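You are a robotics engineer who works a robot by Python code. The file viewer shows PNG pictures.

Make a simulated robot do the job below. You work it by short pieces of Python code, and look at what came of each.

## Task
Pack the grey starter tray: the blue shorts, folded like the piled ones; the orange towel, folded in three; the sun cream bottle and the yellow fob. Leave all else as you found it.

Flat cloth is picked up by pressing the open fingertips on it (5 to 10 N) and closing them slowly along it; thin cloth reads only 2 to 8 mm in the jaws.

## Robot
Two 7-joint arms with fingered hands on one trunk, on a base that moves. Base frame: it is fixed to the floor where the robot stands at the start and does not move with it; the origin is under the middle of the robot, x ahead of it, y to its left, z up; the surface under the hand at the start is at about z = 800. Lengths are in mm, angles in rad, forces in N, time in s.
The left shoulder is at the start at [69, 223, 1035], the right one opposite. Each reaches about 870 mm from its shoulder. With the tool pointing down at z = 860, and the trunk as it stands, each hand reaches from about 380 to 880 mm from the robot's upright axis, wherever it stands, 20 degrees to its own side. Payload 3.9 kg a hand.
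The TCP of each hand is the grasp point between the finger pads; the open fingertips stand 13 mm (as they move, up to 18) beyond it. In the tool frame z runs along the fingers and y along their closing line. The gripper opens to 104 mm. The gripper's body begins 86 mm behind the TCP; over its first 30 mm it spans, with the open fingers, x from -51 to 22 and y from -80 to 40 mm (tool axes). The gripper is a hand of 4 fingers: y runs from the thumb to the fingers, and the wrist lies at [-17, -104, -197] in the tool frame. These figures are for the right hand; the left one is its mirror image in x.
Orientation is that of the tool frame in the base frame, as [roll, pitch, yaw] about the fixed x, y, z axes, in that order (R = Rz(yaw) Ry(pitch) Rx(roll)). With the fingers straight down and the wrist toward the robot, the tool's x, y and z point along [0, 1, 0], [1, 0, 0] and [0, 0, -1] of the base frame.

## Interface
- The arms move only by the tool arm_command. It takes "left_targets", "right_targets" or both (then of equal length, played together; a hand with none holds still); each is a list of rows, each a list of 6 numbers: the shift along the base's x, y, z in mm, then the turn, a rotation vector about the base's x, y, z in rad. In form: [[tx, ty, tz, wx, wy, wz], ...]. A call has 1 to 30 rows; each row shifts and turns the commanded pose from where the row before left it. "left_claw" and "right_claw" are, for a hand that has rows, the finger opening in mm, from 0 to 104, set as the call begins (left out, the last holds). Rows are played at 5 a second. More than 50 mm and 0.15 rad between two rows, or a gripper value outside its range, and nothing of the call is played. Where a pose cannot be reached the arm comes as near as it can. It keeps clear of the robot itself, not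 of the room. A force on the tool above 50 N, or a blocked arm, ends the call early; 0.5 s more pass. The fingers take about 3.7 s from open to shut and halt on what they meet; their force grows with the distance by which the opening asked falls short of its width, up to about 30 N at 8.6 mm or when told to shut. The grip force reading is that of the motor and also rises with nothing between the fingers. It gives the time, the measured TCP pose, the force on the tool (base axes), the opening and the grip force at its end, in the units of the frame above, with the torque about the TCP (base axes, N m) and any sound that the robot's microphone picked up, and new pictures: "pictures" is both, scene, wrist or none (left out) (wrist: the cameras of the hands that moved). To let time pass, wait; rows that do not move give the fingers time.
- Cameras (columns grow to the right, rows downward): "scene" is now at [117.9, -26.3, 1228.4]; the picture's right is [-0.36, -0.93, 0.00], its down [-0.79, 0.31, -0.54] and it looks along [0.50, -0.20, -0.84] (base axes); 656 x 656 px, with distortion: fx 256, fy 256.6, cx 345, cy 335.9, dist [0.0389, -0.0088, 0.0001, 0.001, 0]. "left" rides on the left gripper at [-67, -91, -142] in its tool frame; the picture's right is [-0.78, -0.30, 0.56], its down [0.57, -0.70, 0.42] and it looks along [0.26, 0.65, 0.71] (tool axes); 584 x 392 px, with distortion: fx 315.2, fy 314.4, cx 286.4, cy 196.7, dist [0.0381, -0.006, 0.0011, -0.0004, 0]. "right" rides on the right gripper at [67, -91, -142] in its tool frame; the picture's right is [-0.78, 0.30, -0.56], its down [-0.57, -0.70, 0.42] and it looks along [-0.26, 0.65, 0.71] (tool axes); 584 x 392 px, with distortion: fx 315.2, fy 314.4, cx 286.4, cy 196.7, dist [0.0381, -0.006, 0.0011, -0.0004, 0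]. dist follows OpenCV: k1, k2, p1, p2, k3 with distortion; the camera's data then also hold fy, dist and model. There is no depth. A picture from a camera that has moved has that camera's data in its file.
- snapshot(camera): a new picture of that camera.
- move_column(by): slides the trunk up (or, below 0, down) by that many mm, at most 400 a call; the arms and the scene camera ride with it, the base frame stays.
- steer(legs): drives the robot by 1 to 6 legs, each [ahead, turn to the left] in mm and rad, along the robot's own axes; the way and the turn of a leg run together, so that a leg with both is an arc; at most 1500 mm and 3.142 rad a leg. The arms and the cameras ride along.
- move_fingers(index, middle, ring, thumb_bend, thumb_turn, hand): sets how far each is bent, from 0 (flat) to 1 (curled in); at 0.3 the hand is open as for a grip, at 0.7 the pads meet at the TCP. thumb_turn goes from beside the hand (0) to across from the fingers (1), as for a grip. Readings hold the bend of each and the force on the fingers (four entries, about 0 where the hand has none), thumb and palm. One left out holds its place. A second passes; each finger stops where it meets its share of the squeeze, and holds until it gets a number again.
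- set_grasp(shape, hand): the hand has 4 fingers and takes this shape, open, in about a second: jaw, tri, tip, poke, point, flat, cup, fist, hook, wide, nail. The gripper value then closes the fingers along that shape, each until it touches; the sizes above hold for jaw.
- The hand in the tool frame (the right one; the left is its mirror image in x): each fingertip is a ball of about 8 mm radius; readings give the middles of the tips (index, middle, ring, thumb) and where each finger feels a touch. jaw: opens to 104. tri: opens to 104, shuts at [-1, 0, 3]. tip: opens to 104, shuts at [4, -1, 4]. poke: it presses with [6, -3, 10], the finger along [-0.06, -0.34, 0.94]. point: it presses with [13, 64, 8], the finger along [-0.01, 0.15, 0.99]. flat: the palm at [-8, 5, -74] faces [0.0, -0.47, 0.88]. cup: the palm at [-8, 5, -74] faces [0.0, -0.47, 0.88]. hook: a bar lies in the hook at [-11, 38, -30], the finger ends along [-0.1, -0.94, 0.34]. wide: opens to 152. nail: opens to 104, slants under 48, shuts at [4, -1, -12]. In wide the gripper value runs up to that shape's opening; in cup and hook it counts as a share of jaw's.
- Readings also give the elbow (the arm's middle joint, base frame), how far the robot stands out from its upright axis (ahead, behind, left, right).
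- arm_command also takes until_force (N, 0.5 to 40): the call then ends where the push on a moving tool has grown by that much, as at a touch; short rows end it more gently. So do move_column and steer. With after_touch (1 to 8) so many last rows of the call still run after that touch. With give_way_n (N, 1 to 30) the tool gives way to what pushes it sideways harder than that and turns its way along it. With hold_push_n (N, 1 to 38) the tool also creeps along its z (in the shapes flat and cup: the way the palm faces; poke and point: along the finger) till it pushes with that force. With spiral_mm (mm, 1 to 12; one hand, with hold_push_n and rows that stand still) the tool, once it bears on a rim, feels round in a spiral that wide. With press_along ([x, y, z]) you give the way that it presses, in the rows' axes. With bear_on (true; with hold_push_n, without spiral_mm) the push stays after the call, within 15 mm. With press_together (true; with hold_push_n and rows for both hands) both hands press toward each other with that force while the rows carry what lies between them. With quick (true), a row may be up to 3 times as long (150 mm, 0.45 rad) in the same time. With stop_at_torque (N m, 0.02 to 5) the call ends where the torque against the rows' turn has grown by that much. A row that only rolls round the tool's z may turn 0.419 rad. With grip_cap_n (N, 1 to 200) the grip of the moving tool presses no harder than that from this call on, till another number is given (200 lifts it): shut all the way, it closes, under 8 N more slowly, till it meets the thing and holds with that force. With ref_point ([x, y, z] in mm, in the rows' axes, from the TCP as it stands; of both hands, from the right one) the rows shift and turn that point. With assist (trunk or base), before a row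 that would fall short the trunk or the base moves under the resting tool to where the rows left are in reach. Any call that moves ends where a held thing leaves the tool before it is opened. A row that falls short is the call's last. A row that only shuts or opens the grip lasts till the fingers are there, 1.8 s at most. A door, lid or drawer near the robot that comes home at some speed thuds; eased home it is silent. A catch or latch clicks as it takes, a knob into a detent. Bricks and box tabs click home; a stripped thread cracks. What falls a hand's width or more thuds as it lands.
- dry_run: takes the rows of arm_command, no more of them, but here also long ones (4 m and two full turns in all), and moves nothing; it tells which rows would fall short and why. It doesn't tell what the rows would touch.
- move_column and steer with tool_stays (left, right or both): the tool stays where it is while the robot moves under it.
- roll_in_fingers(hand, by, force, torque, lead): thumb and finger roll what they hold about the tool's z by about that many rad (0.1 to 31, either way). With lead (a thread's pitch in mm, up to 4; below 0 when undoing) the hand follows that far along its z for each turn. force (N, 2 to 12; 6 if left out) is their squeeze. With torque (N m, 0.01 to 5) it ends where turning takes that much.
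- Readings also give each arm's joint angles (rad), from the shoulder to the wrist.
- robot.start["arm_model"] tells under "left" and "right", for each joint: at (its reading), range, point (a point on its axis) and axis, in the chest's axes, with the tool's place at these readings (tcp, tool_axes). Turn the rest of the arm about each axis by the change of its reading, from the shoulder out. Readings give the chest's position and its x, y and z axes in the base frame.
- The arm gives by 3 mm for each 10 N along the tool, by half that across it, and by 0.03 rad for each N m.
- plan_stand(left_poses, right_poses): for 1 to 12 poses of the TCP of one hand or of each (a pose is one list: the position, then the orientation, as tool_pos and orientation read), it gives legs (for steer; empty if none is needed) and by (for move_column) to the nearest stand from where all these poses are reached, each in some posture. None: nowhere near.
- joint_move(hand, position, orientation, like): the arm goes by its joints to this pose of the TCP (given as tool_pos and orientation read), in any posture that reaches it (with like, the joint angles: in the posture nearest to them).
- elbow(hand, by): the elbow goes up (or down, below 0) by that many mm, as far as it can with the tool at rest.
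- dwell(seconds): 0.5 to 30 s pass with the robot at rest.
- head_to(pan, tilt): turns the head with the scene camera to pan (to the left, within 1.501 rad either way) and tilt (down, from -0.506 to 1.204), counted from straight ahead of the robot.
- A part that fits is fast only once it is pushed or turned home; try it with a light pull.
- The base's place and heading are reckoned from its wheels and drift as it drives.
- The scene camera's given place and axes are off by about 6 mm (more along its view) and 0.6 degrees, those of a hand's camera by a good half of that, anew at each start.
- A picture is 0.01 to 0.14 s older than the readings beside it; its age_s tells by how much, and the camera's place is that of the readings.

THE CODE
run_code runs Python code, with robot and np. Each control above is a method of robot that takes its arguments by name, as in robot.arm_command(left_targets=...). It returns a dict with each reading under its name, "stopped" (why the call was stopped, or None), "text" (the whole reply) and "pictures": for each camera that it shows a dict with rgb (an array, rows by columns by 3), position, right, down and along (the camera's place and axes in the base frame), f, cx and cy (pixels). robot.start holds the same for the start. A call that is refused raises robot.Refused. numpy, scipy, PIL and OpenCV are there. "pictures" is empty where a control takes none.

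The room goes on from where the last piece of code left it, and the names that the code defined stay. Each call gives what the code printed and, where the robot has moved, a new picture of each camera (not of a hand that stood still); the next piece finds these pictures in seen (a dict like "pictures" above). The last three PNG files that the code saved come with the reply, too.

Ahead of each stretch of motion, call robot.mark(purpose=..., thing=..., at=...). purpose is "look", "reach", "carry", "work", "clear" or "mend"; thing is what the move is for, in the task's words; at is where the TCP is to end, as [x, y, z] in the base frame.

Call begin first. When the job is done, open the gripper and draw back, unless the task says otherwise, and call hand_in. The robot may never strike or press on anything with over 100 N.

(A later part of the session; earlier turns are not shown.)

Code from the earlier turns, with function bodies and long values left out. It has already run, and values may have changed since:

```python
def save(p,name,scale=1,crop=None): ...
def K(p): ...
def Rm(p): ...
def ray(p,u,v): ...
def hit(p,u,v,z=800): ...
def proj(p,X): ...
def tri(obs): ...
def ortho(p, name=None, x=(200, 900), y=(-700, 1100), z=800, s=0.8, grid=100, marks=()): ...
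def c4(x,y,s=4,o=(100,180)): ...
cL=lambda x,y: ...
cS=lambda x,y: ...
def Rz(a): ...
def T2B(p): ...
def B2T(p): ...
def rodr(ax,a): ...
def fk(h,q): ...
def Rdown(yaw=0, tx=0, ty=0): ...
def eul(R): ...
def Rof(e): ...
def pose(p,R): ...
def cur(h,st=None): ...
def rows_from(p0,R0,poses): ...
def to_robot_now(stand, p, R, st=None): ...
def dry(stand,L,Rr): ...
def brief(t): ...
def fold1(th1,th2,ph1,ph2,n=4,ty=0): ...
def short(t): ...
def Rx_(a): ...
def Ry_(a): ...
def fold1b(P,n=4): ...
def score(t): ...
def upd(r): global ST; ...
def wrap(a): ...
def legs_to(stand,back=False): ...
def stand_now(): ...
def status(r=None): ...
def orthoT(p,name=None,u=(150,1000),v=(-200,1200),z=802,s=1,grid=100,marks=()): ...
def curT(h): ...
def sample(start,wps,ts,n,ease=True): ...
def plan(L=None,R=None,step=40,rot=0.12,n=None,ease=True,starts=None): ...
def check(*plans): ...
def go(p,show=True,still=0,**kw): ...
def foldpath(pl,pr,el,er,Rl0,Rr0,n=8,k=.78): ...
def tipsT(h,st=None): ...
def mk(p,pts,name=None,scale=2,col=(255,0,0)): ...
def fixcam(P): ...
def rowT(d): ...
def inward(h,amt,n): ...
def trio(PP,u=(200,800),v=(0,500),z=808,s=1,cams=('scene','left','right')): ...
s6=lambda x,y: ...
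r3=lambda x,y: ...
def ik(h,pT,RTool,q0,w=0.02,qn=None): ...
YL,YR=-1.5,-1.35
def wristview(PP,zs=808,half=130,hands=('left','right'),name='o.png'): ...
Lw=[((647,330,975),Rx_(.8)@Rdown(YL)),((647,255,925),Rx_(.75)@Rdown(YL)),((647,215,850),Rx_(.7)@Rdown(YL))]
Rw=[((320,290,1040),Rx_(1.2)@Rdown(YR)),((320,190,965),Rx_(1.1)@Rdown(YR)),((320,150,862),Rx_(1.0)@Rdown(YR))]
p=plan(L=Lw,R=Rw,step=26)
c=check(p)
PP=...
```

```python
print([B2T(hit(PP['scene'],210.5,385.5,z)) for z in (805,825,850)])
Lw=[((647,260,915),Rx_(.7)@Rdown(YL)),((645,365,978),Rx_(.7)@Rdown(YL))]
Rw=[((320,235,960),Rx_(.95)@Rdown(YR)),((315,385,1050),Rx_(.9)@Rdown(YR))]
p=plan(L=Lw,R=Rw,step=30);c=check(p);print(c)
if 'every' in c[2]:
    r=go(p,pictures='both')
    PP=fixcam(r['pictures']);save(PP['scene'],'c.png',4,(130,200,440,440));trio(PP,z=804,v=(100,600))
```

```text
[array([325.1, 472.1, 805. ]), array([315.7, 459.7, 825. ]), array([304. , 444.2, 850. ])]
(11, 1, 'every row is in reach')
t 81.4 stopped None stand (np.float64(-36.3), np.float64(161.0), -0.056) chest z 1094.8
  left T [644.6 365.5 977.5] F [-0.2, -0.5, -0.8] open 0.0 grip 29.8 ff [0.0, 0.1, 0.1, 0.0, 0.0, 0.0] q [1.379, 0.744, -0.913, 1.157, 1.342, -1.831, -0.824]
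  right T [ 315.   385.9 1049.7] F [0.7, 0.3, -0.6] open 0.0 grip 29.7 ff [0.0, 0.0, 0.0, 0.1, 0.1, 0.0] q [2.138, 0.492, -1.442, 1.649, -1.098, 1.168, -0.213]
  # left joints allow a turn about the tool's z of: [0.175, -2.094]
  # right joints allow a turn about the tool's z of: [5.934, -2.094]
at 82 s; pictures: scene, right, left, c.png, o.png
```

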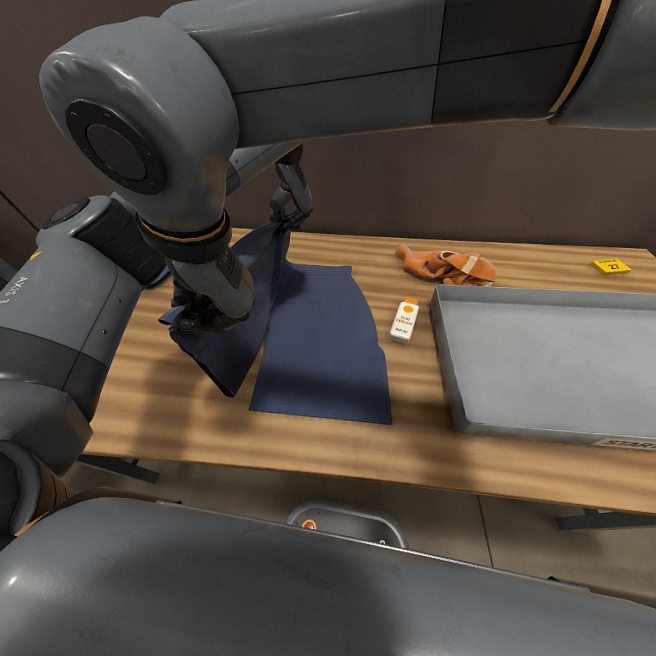

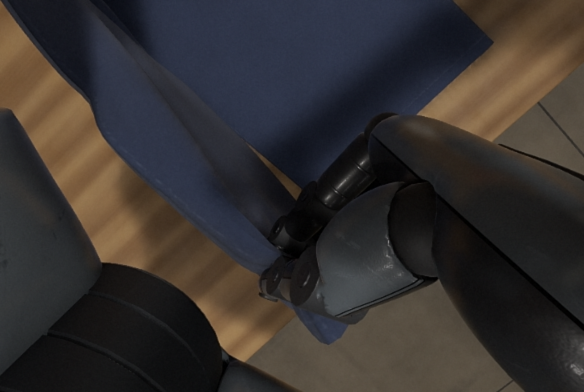

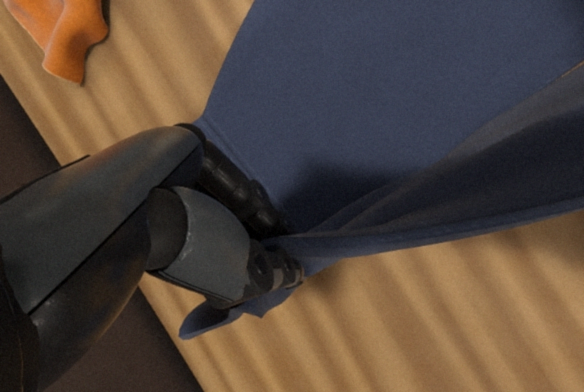

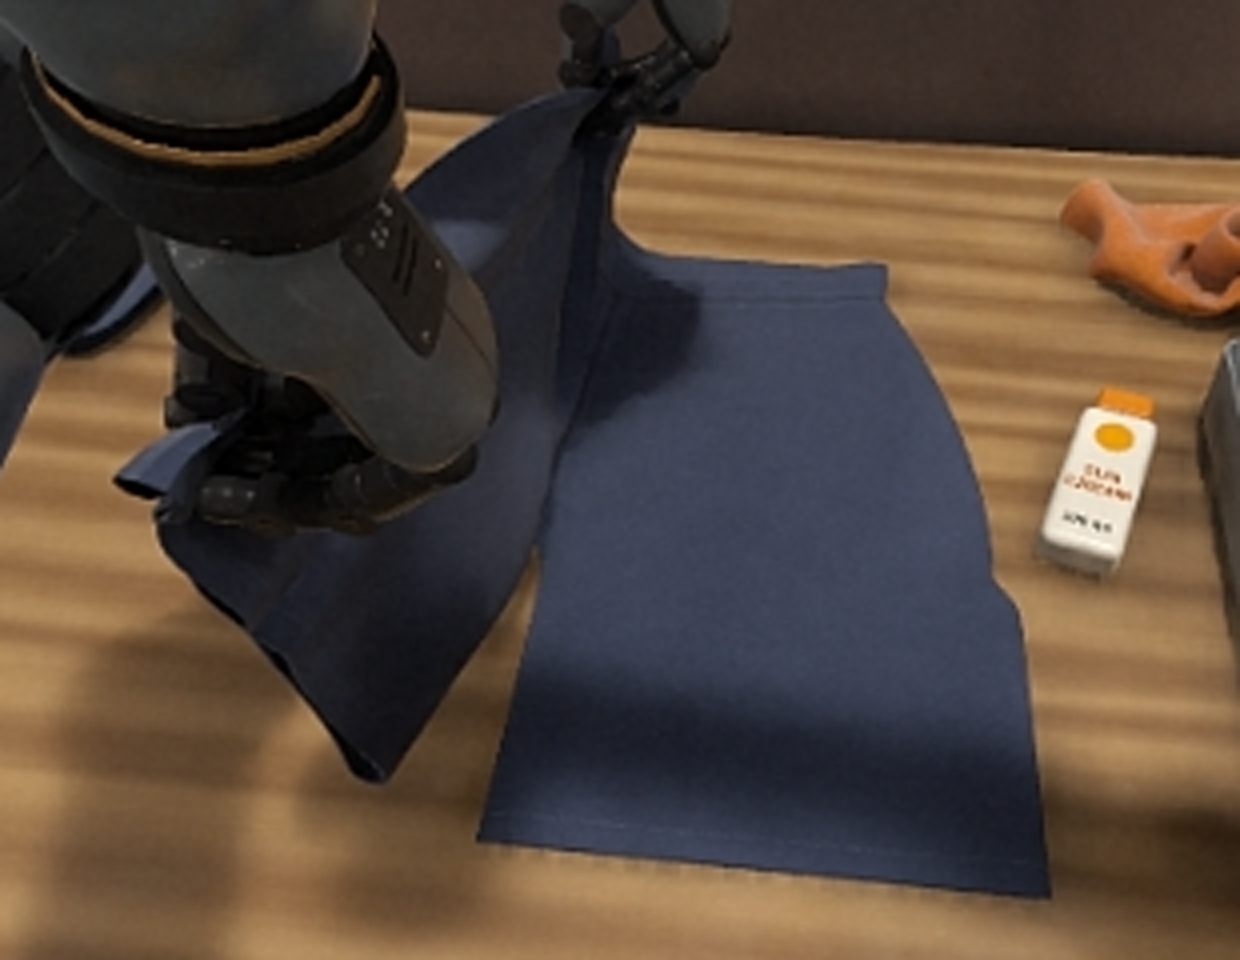

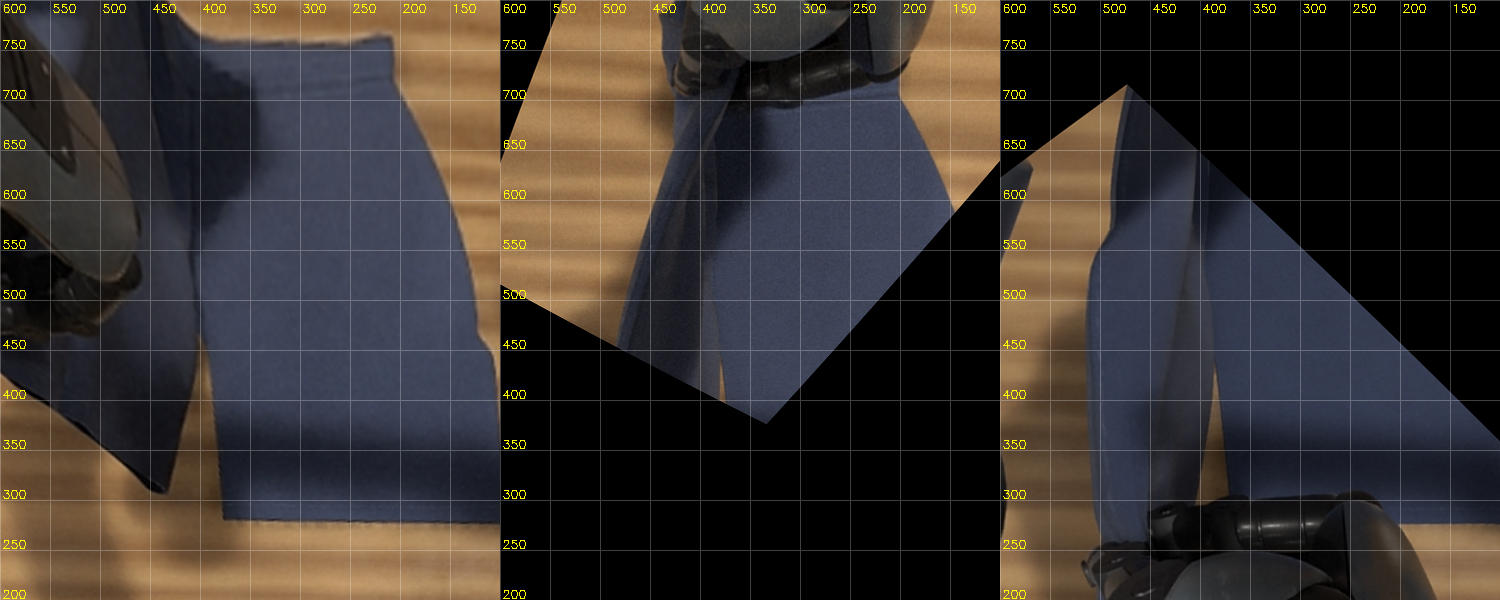

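```python
Lw=[((645,345,962),Rx_(.7)@Rdown(YL)),((646,322,948),Rx_(.7)@Rdown(YL)),((646,295,930),Rx_(.7)@Rdown(YL))]
Rw=[((315,364,998),Rx_(.9)@Rdown(YR)),((316,345,972),Rx_(.9)@Rdown(YR)),((317,308,938),Rx_(.85)@Rdown(YR))]
p=plan(L=Lw,R=Rw,step=18);c=check(p);print(c)
if 'every' in c[2]:
    r=go(p,pictures='both')
    PP=fixcam(r['pictures']);save(PP['scene'],'c.png',4,(130,200,440,440));trio(PP,z=804,v=(50,550))
```

```text
(8, 1, 'every row is in reach')
t 87.4 stopped None stand (np.float64(-36.2), np.float64(160.9), -0.056) chest z 1095.3
  left T [645.8 294.7 930.6] F [-0.2, -0.4, -0.6] open 0.0 grip 30.5 ff [0.1, 0.0, 0.0, 0.0, 0.1, 0.1] q [1.386, 0.586, -0.997, 1.089, 1.314, -1.749, -0.733]
  right T [316.7 307.1 937.3] F [0.3, 0.3, 0.0] open 0.0 grip 29.6 ff [0.0, 0.0, 0.0, 0.0, 0.0, 0.1] q [2.018, 0.627, -1.621, 1.936, -1.299, 0.993, -0.14]
  # left joints allow a turn about the tool's z of: [0.349, -2.443]
  # right joints allow a turn about the tool's z of: [5.411, -1.571]
at 88 s; pictures: scene, right, left, c.png, o.png
```

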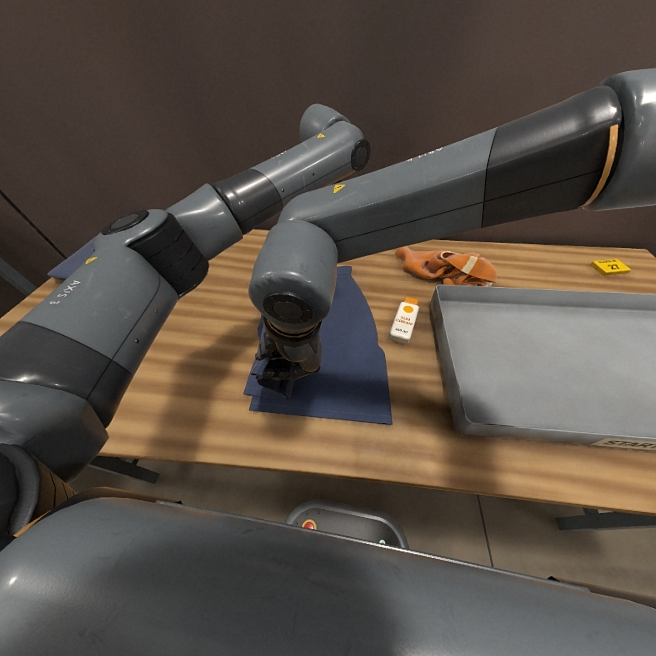

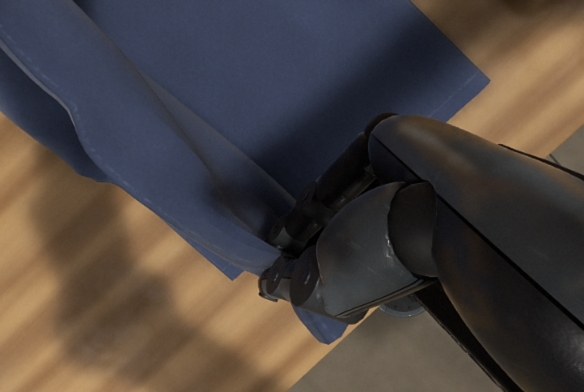

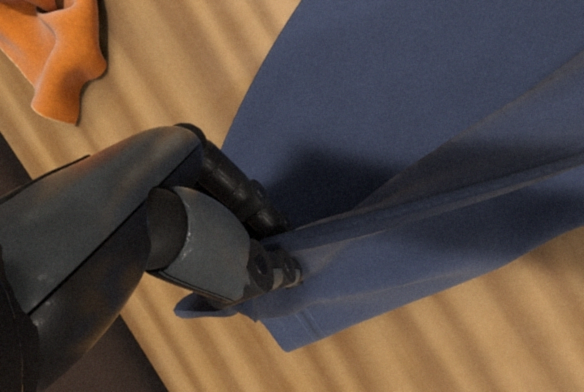

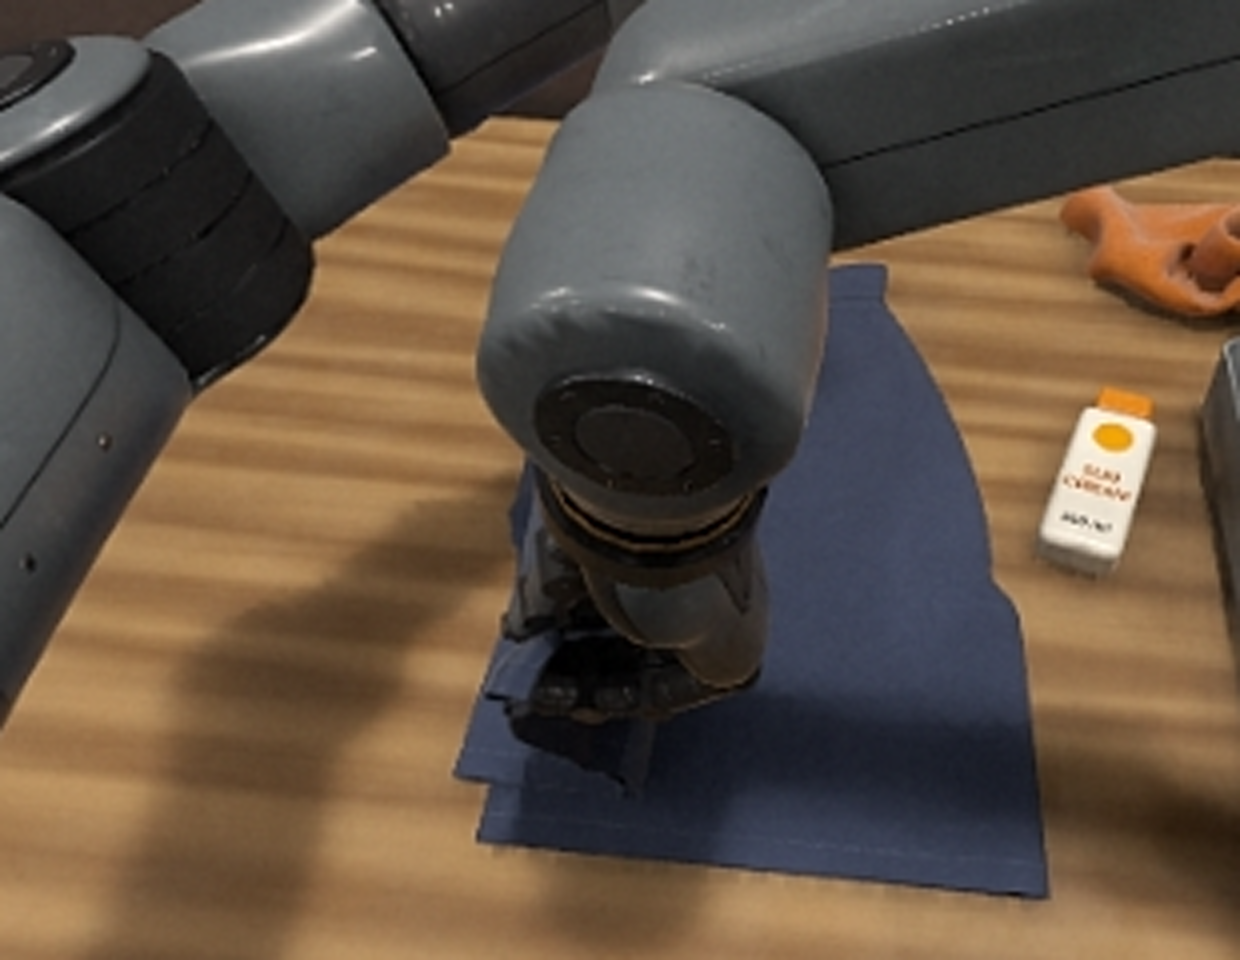

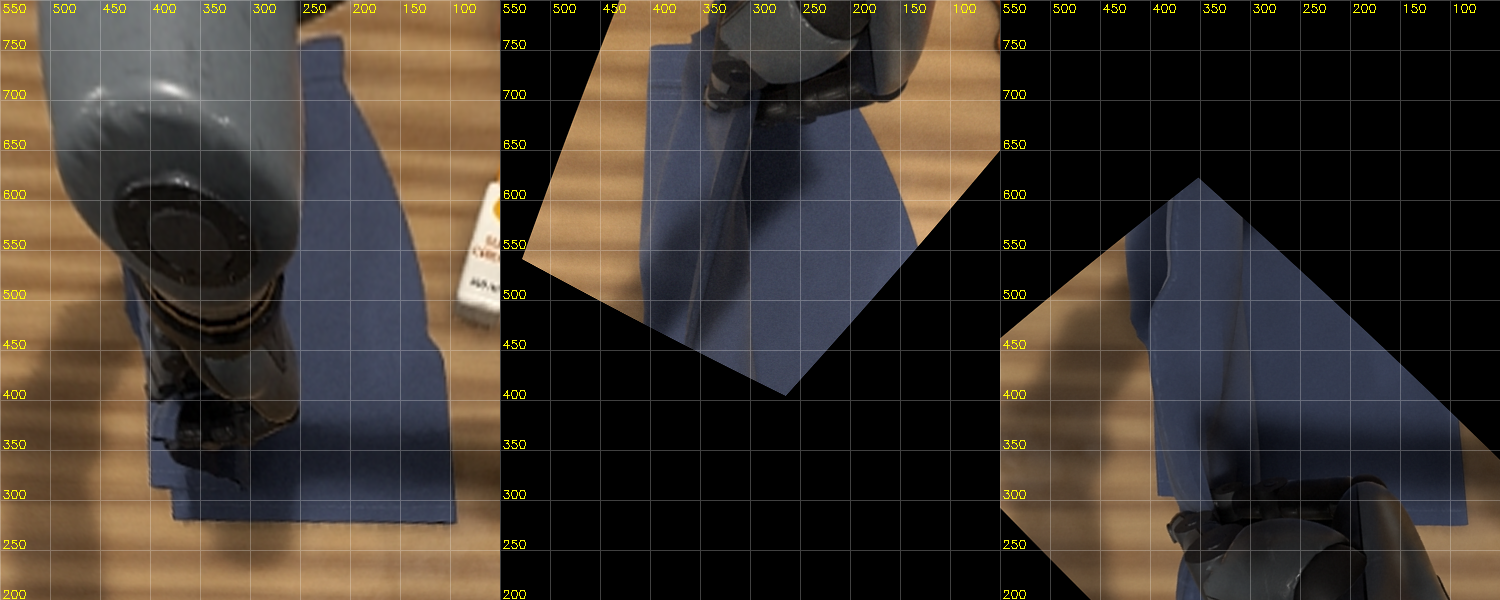

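```python
Lw=[((644,258,898),Rx_(.7)@Rdown(YL)),((642,222,862),Rx_(.7)@Rdown(YL)),((640,196,830),Rx_(.7)@Rdown(YL))]
Rw=[((311,235,905),Rx_(.85)@Rdown(YR)),((308,175,862),Rx_(.85)@Rdown(YR)),((308,145,836),Rx_(.8)@Rdown(YR))]
p=plan(L=Lw,R=Rw,step=20);c=check(p);print(c)
if 'every' in c[2]:
    r=go(p,pictures='both')
    PP=fixcam(r['pictures']);save(PP['scene'],'c.png',5,(220,230,440,440));trio(PP,z=806)
print(tipsT('right'),tipsT('left'))
```

```text
(10, 1, 'every row is in reach')
t 90.7 stopped None stand (np.float64(-36.3), np.float64(161.0), -0.056) chest z 1093.6
  left T [640.4 196.1 830.1] F [-0.8, -0.4, -0.3] open 0.0 grip 30.3 ff [0.0, 0.1, 0.0, 0.0, 0.0, 0.0] q [1.36, 0.284, -1.091, 0.838, 1.229, -1.569, -0.679]
  right T [307.2 144.5 836.3] F [1.0, 0.4, 0.1] open 0.0 grip 29.7 ff [0.1, 0.1, 0.0, 0.0, 0.1, 0.0] q [1.847, 1.035, -1.892, 2.279, -1.616, 0.864, -0.223]
  # left joints allow a turn about the tool's z of: [0.175, -2.443]
  # right joints allow a turn about the tool's z of: [3.84, -0.698]
[[314.7 145.6 832.8]
 [297.5 145.4 827.3]
 [278.7 140.5 831.1]
 [303.8 154.9 841.3]] [[633.5 194.4 823.5]
 [651.8 197.5 824.5]
 [669.9 197.  831.6]
 [639.3 205.8 832.5]]
at 91 s; pictures: scene, right, left, c.png, o.png
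```

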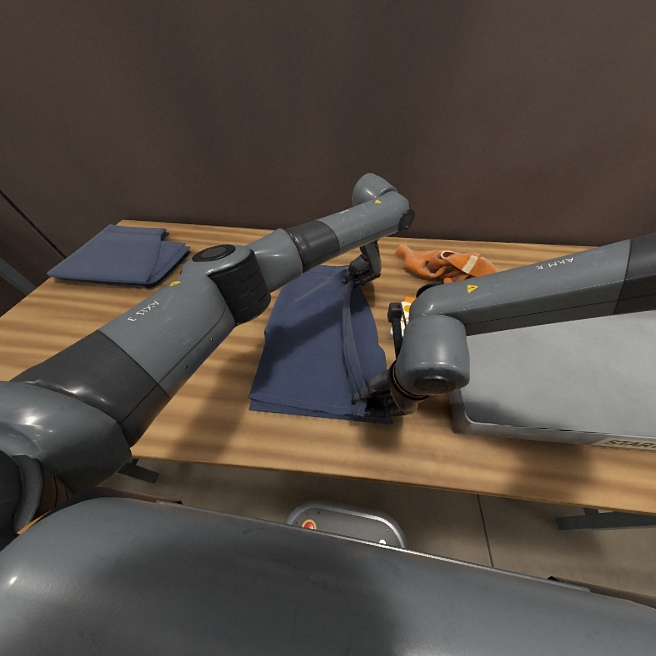

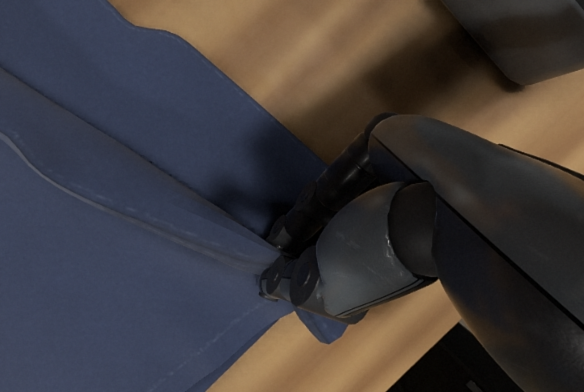

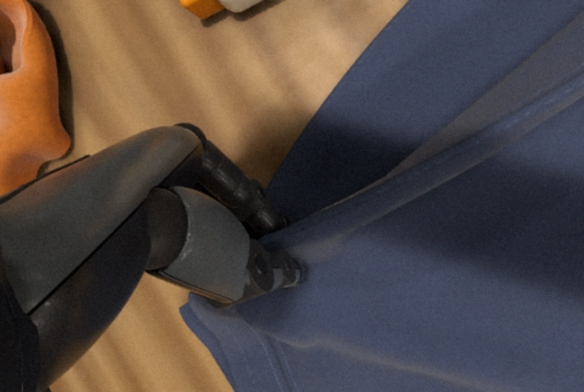

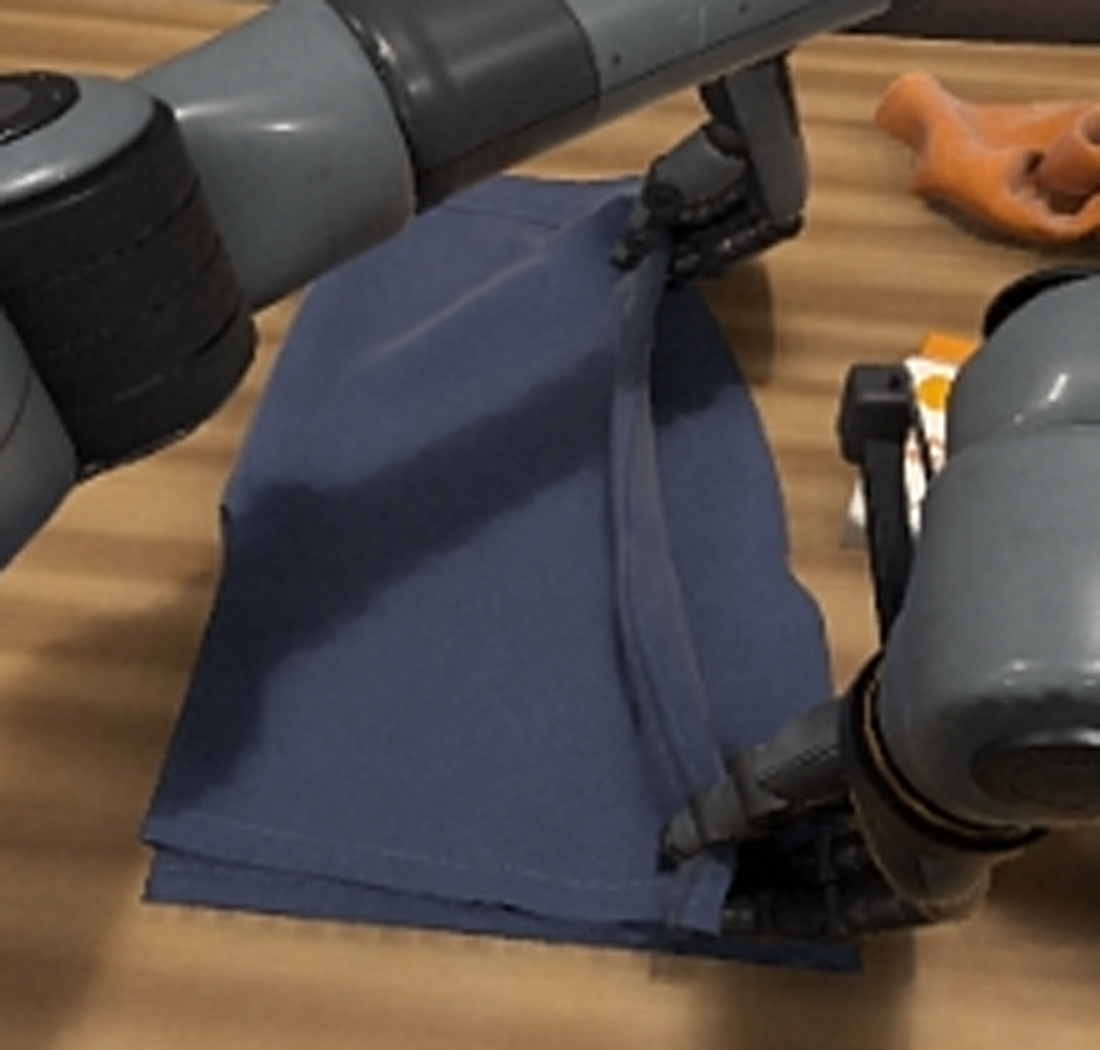

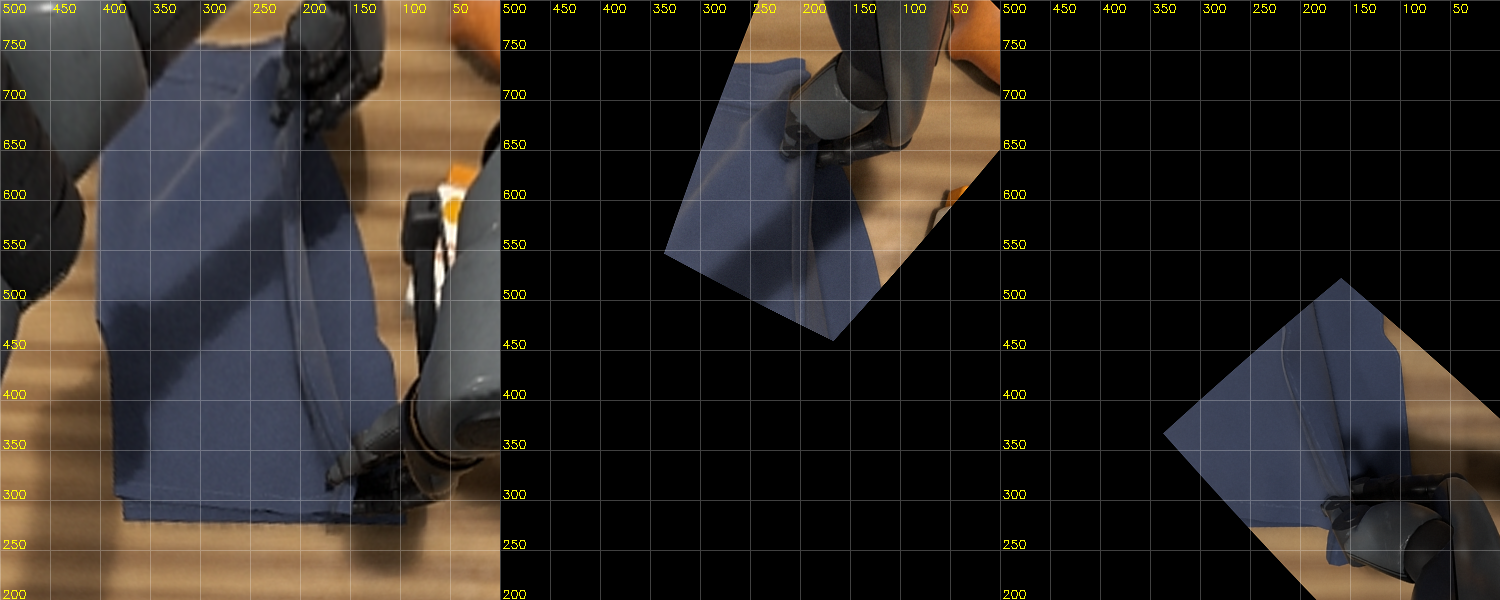

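```python
Lw=[((632,184,830),Rx_(.9)@Rdown(YL))]
Rw=[((311,130,838),Rx_(1.15)@Rdown(YR))]
p=plan(L=Lw,R=Rw,step=6,rot=.08);c=check(p);print(c)
if 'every' in c[2]:
    r=go(p,pictures='both')
    PP=fixcam(r['pictures']);save(PP['scene'],'c.png',5,(220,230,440,440))
print(tipsT('right'),tipsT('left'))
```

```text
(5, 1, 'every row is in reach')
t 92.4 stopped None stand (np.float64(-36.2), np.float64(160.9), -0.056) chest z 1094.1
  left T [631.6 184.2 829.8] F [0.5, -0.5, -0.3] open 0.0 grip 30.0 ff [0.0, 0.0, 0.0, 0.1, 0.0, 0.0] q [1.464, 0.044, -1.215, 0.494, 1.199, -1.611, -0.742]
  right T [311.4 130.4 838.8] F [0.0, 0.5, 0.1] open 0.0 grip 29.9 ff [0.1, 0.1, 0.0, 0.1, 0.1, 0.0] q [1.651, 1.335, -1.97, 2.328, -1.583, 0.492, -0.576]
  # left joints allow a turn about the tool's z of: [0.0, -2.094]
  # right joints allow a turn about the tool's z of: [4.363, -0.524]
[[319.  132.6 835.8]
 [300.8 132.4 832.3]
 [283.  128.4 832.4]
 [308.1 138.4 847.1]] [[624.6 184.  823. ]
 [643.  186.6 824.5]
 [661.  184.6 831.2]
 [630.6 193.3 834.2]]
at 92 s; pictures: scene, right, left, c.png
```

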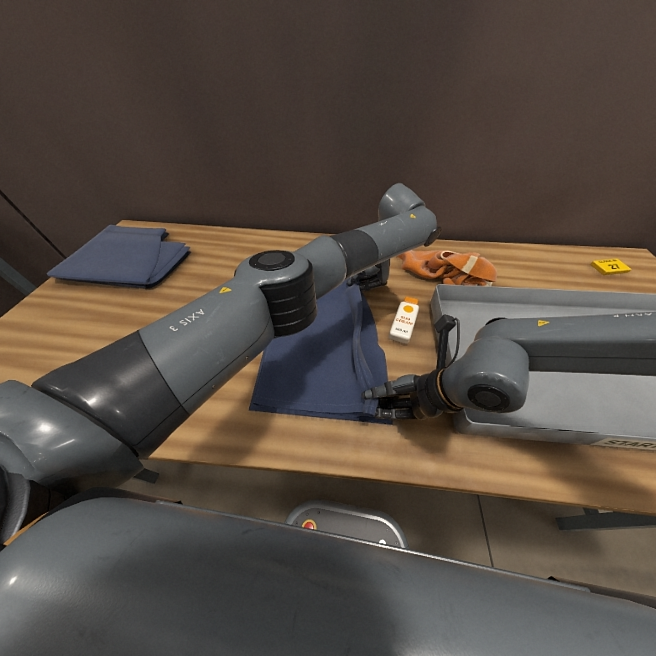

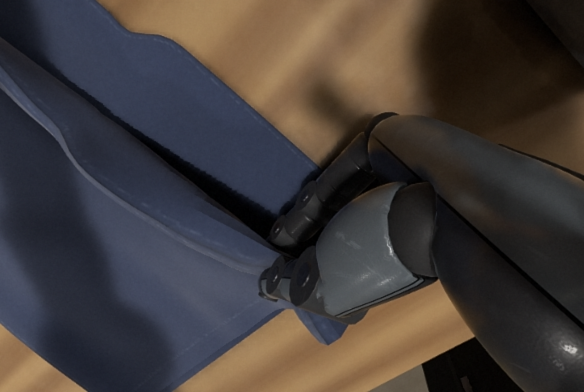

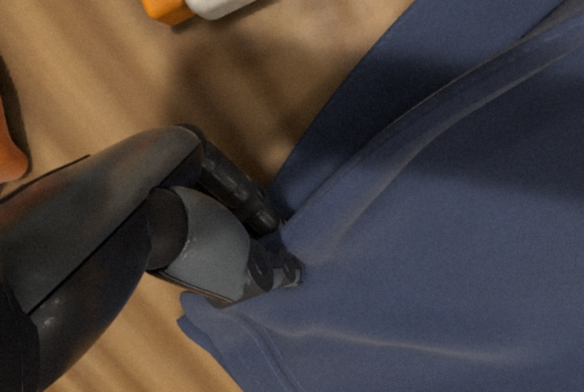

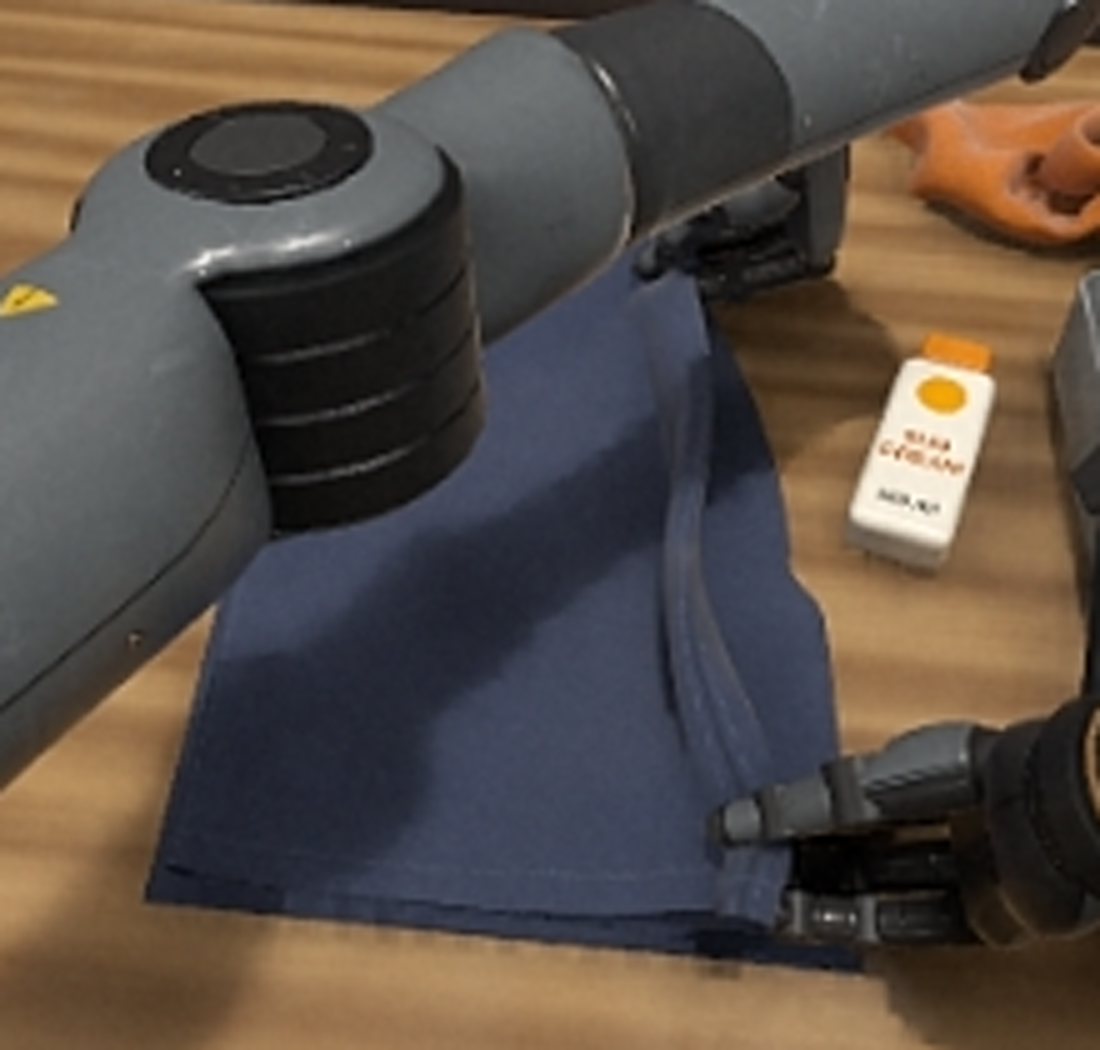

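```python
r=upd(robot.arm_command(right_targets=[rowT((0,-0.5,2.4))]*6,right_claw=30));status(r)
r=go(plan(R=[((312,110,875),Rx_(.9)@Rdown(YR)),((325,110,905),Rx_(.5)@Rdown(YR))],step=18),pictures='both')
PP=fixcam({c:robot.snapshot(camera=c)['pictures'][c] for c in('scene','left','right')});save(PP['scene'],'c.png',5,(220,230,440,440));save(PP['left'],'a.png',2)
```

```text
t 93.9 stopped None stand (np.float64(-36.2), np.float64(160.9), -0.056) chest z 1094.1
  left T [631.4 184.  829.8] F [0.5, -0.4, -0.4] open 0.0 grip 30.0 ff [0.1, 0.0, 0.1, 0.1, 0.0, 0.0] q [1.464, 0.044, -1.215, 0.494, 1.199, -1.611, -0.742]
  right T [311.3 127.7 853.2] F [-0.1, 0.2, 0.2] open 31.9 grip 0.0 ff [0.0, 0.1, 0.0, 0.1, 0.0, 0.0] q [1.669, 1.379, -1.955, 2.351, -1.532, 0.52, -0.618]
  # right joints allow a turn about the tool's z of: [4.189, -0.524]
t 95.7 stopped None stand (np.float64(-36.3), np.float64(161.0), -0.056) chest z 1093.8
  left T [631.8 184.1 830.2] F [0.4, -0.5, -0.5] open 0.0 grip 30.4 ff [0.1, 0.0, 0.0, 0.0, 0.0, 0.0] q [1.468, 0.037, -1.216, 0.482, 1.201, -1.609, -0.747]
  right T [324.7 110.1 905.4] F [0.2, 0.1, 0.1] open 31.9 grip 0.1 ff [0.0, 0.1, 0.1, 0.1, 0.1, 0.1] q [2.063, 1.04, -1.845, 2.215, -1.356, 1.222, -0.368]
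  # right joints allow a turn about the tool's z of: [3.84, -0.873]
at 96 s; pictures: scene, right, c.png, a.png
```

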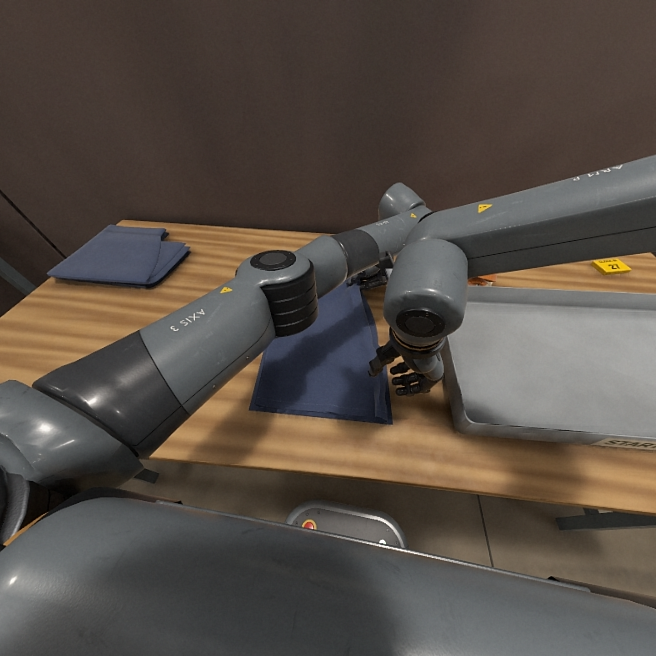

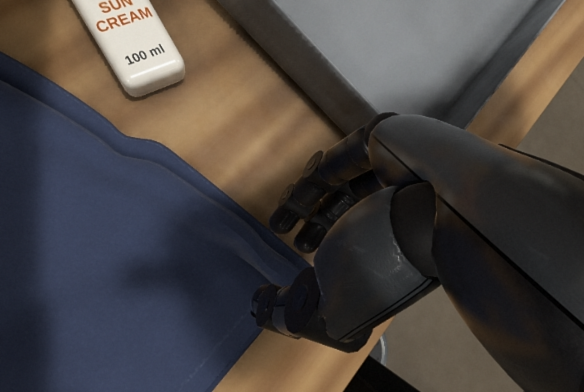

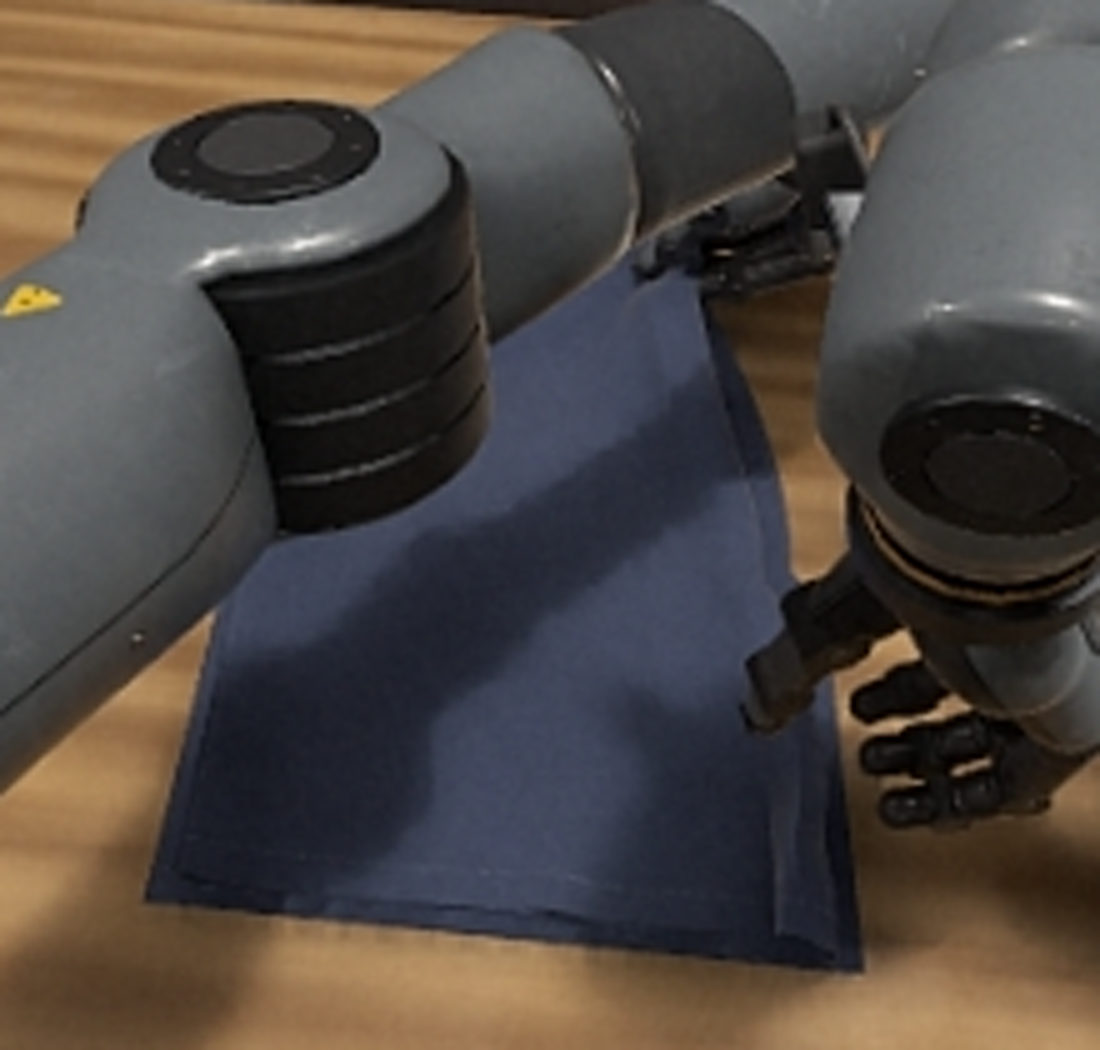

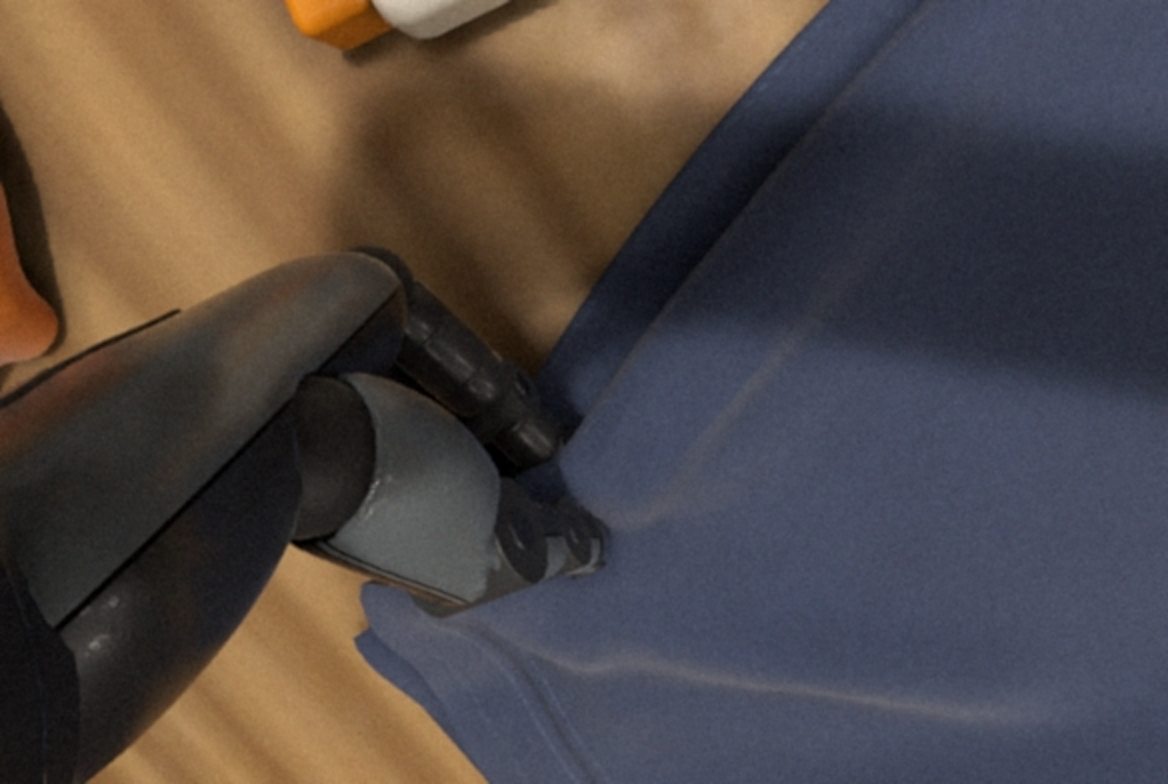

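```python
robot.mark(purpose="clear",thing="the blue shorts",at=T2B((600,200,900)).tolist())
Lw=[((632,180,838),Rx_(.75)@Rdown(YL)),((632,158,850),Rx_(.55)@Rdown(YL))]
p=plan(L=Lw,step=5,rot=.06);print(check(p))
r=go(p,left_claw=30,show=False)
robot.mark(purpose="reach",thing="the blue shorts",at=T2B((490,380,815)).tolist())
Lw=[((615,190,910),Rx_(.3)@Rdown(-1.25)),((490,440,940),Rdown(-0.1))]
Rw=[((360,100,930),Rx_(.3)@Rdown(-1.1)),((470,90,940),Rdown(0.0))]
p=plan(L=Lw,R=Rw,step=35);c=check(p);print(c)
if 'every' in c[2]:
    r=go(p,pictures='both',left_claw=70,right_claw=70)
    PP=fixcam(r['pictures']);save(PP['scene'],'c.png',5,(220,230,440,440));trio(PP,z=805)
```

```text
(8, 1, 'every row is in reach')
(14, 1, 'every row is in reach')
t 100.8 stopped None stand (np.float64(-36.2), np.float64(160.9), -0.056) chest z 1094.8
  left T [490.5 440.1 941. ] F [0.2, 0.1, -0.1] open 69.0 grip 0.1 ff [0.1, 0.1, 0.1, 0.0, 0.0, 0.1] q [0.073, 1.381, 0.03, 2.353, 1.056, -1.295, 0.78]
  right T [470.4  89.5 939.5] F [0.3, -0.3, 0.2] open 67.3 grip 0.0 ff [0.1, 0.0, 0.0, 0.1, 0.1, 0.0] q [2.08, 1.073, -1.864, 1.997, -1.773, 0.99, -1.758]
  # left joints allow a turn about the tool's z of: [3.665, -2.094]
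  # right joints allow a turn about the tool's z of: [5.585, -0.698]
at 101 s; pictures: scene, right, left, c.png, o.png
```

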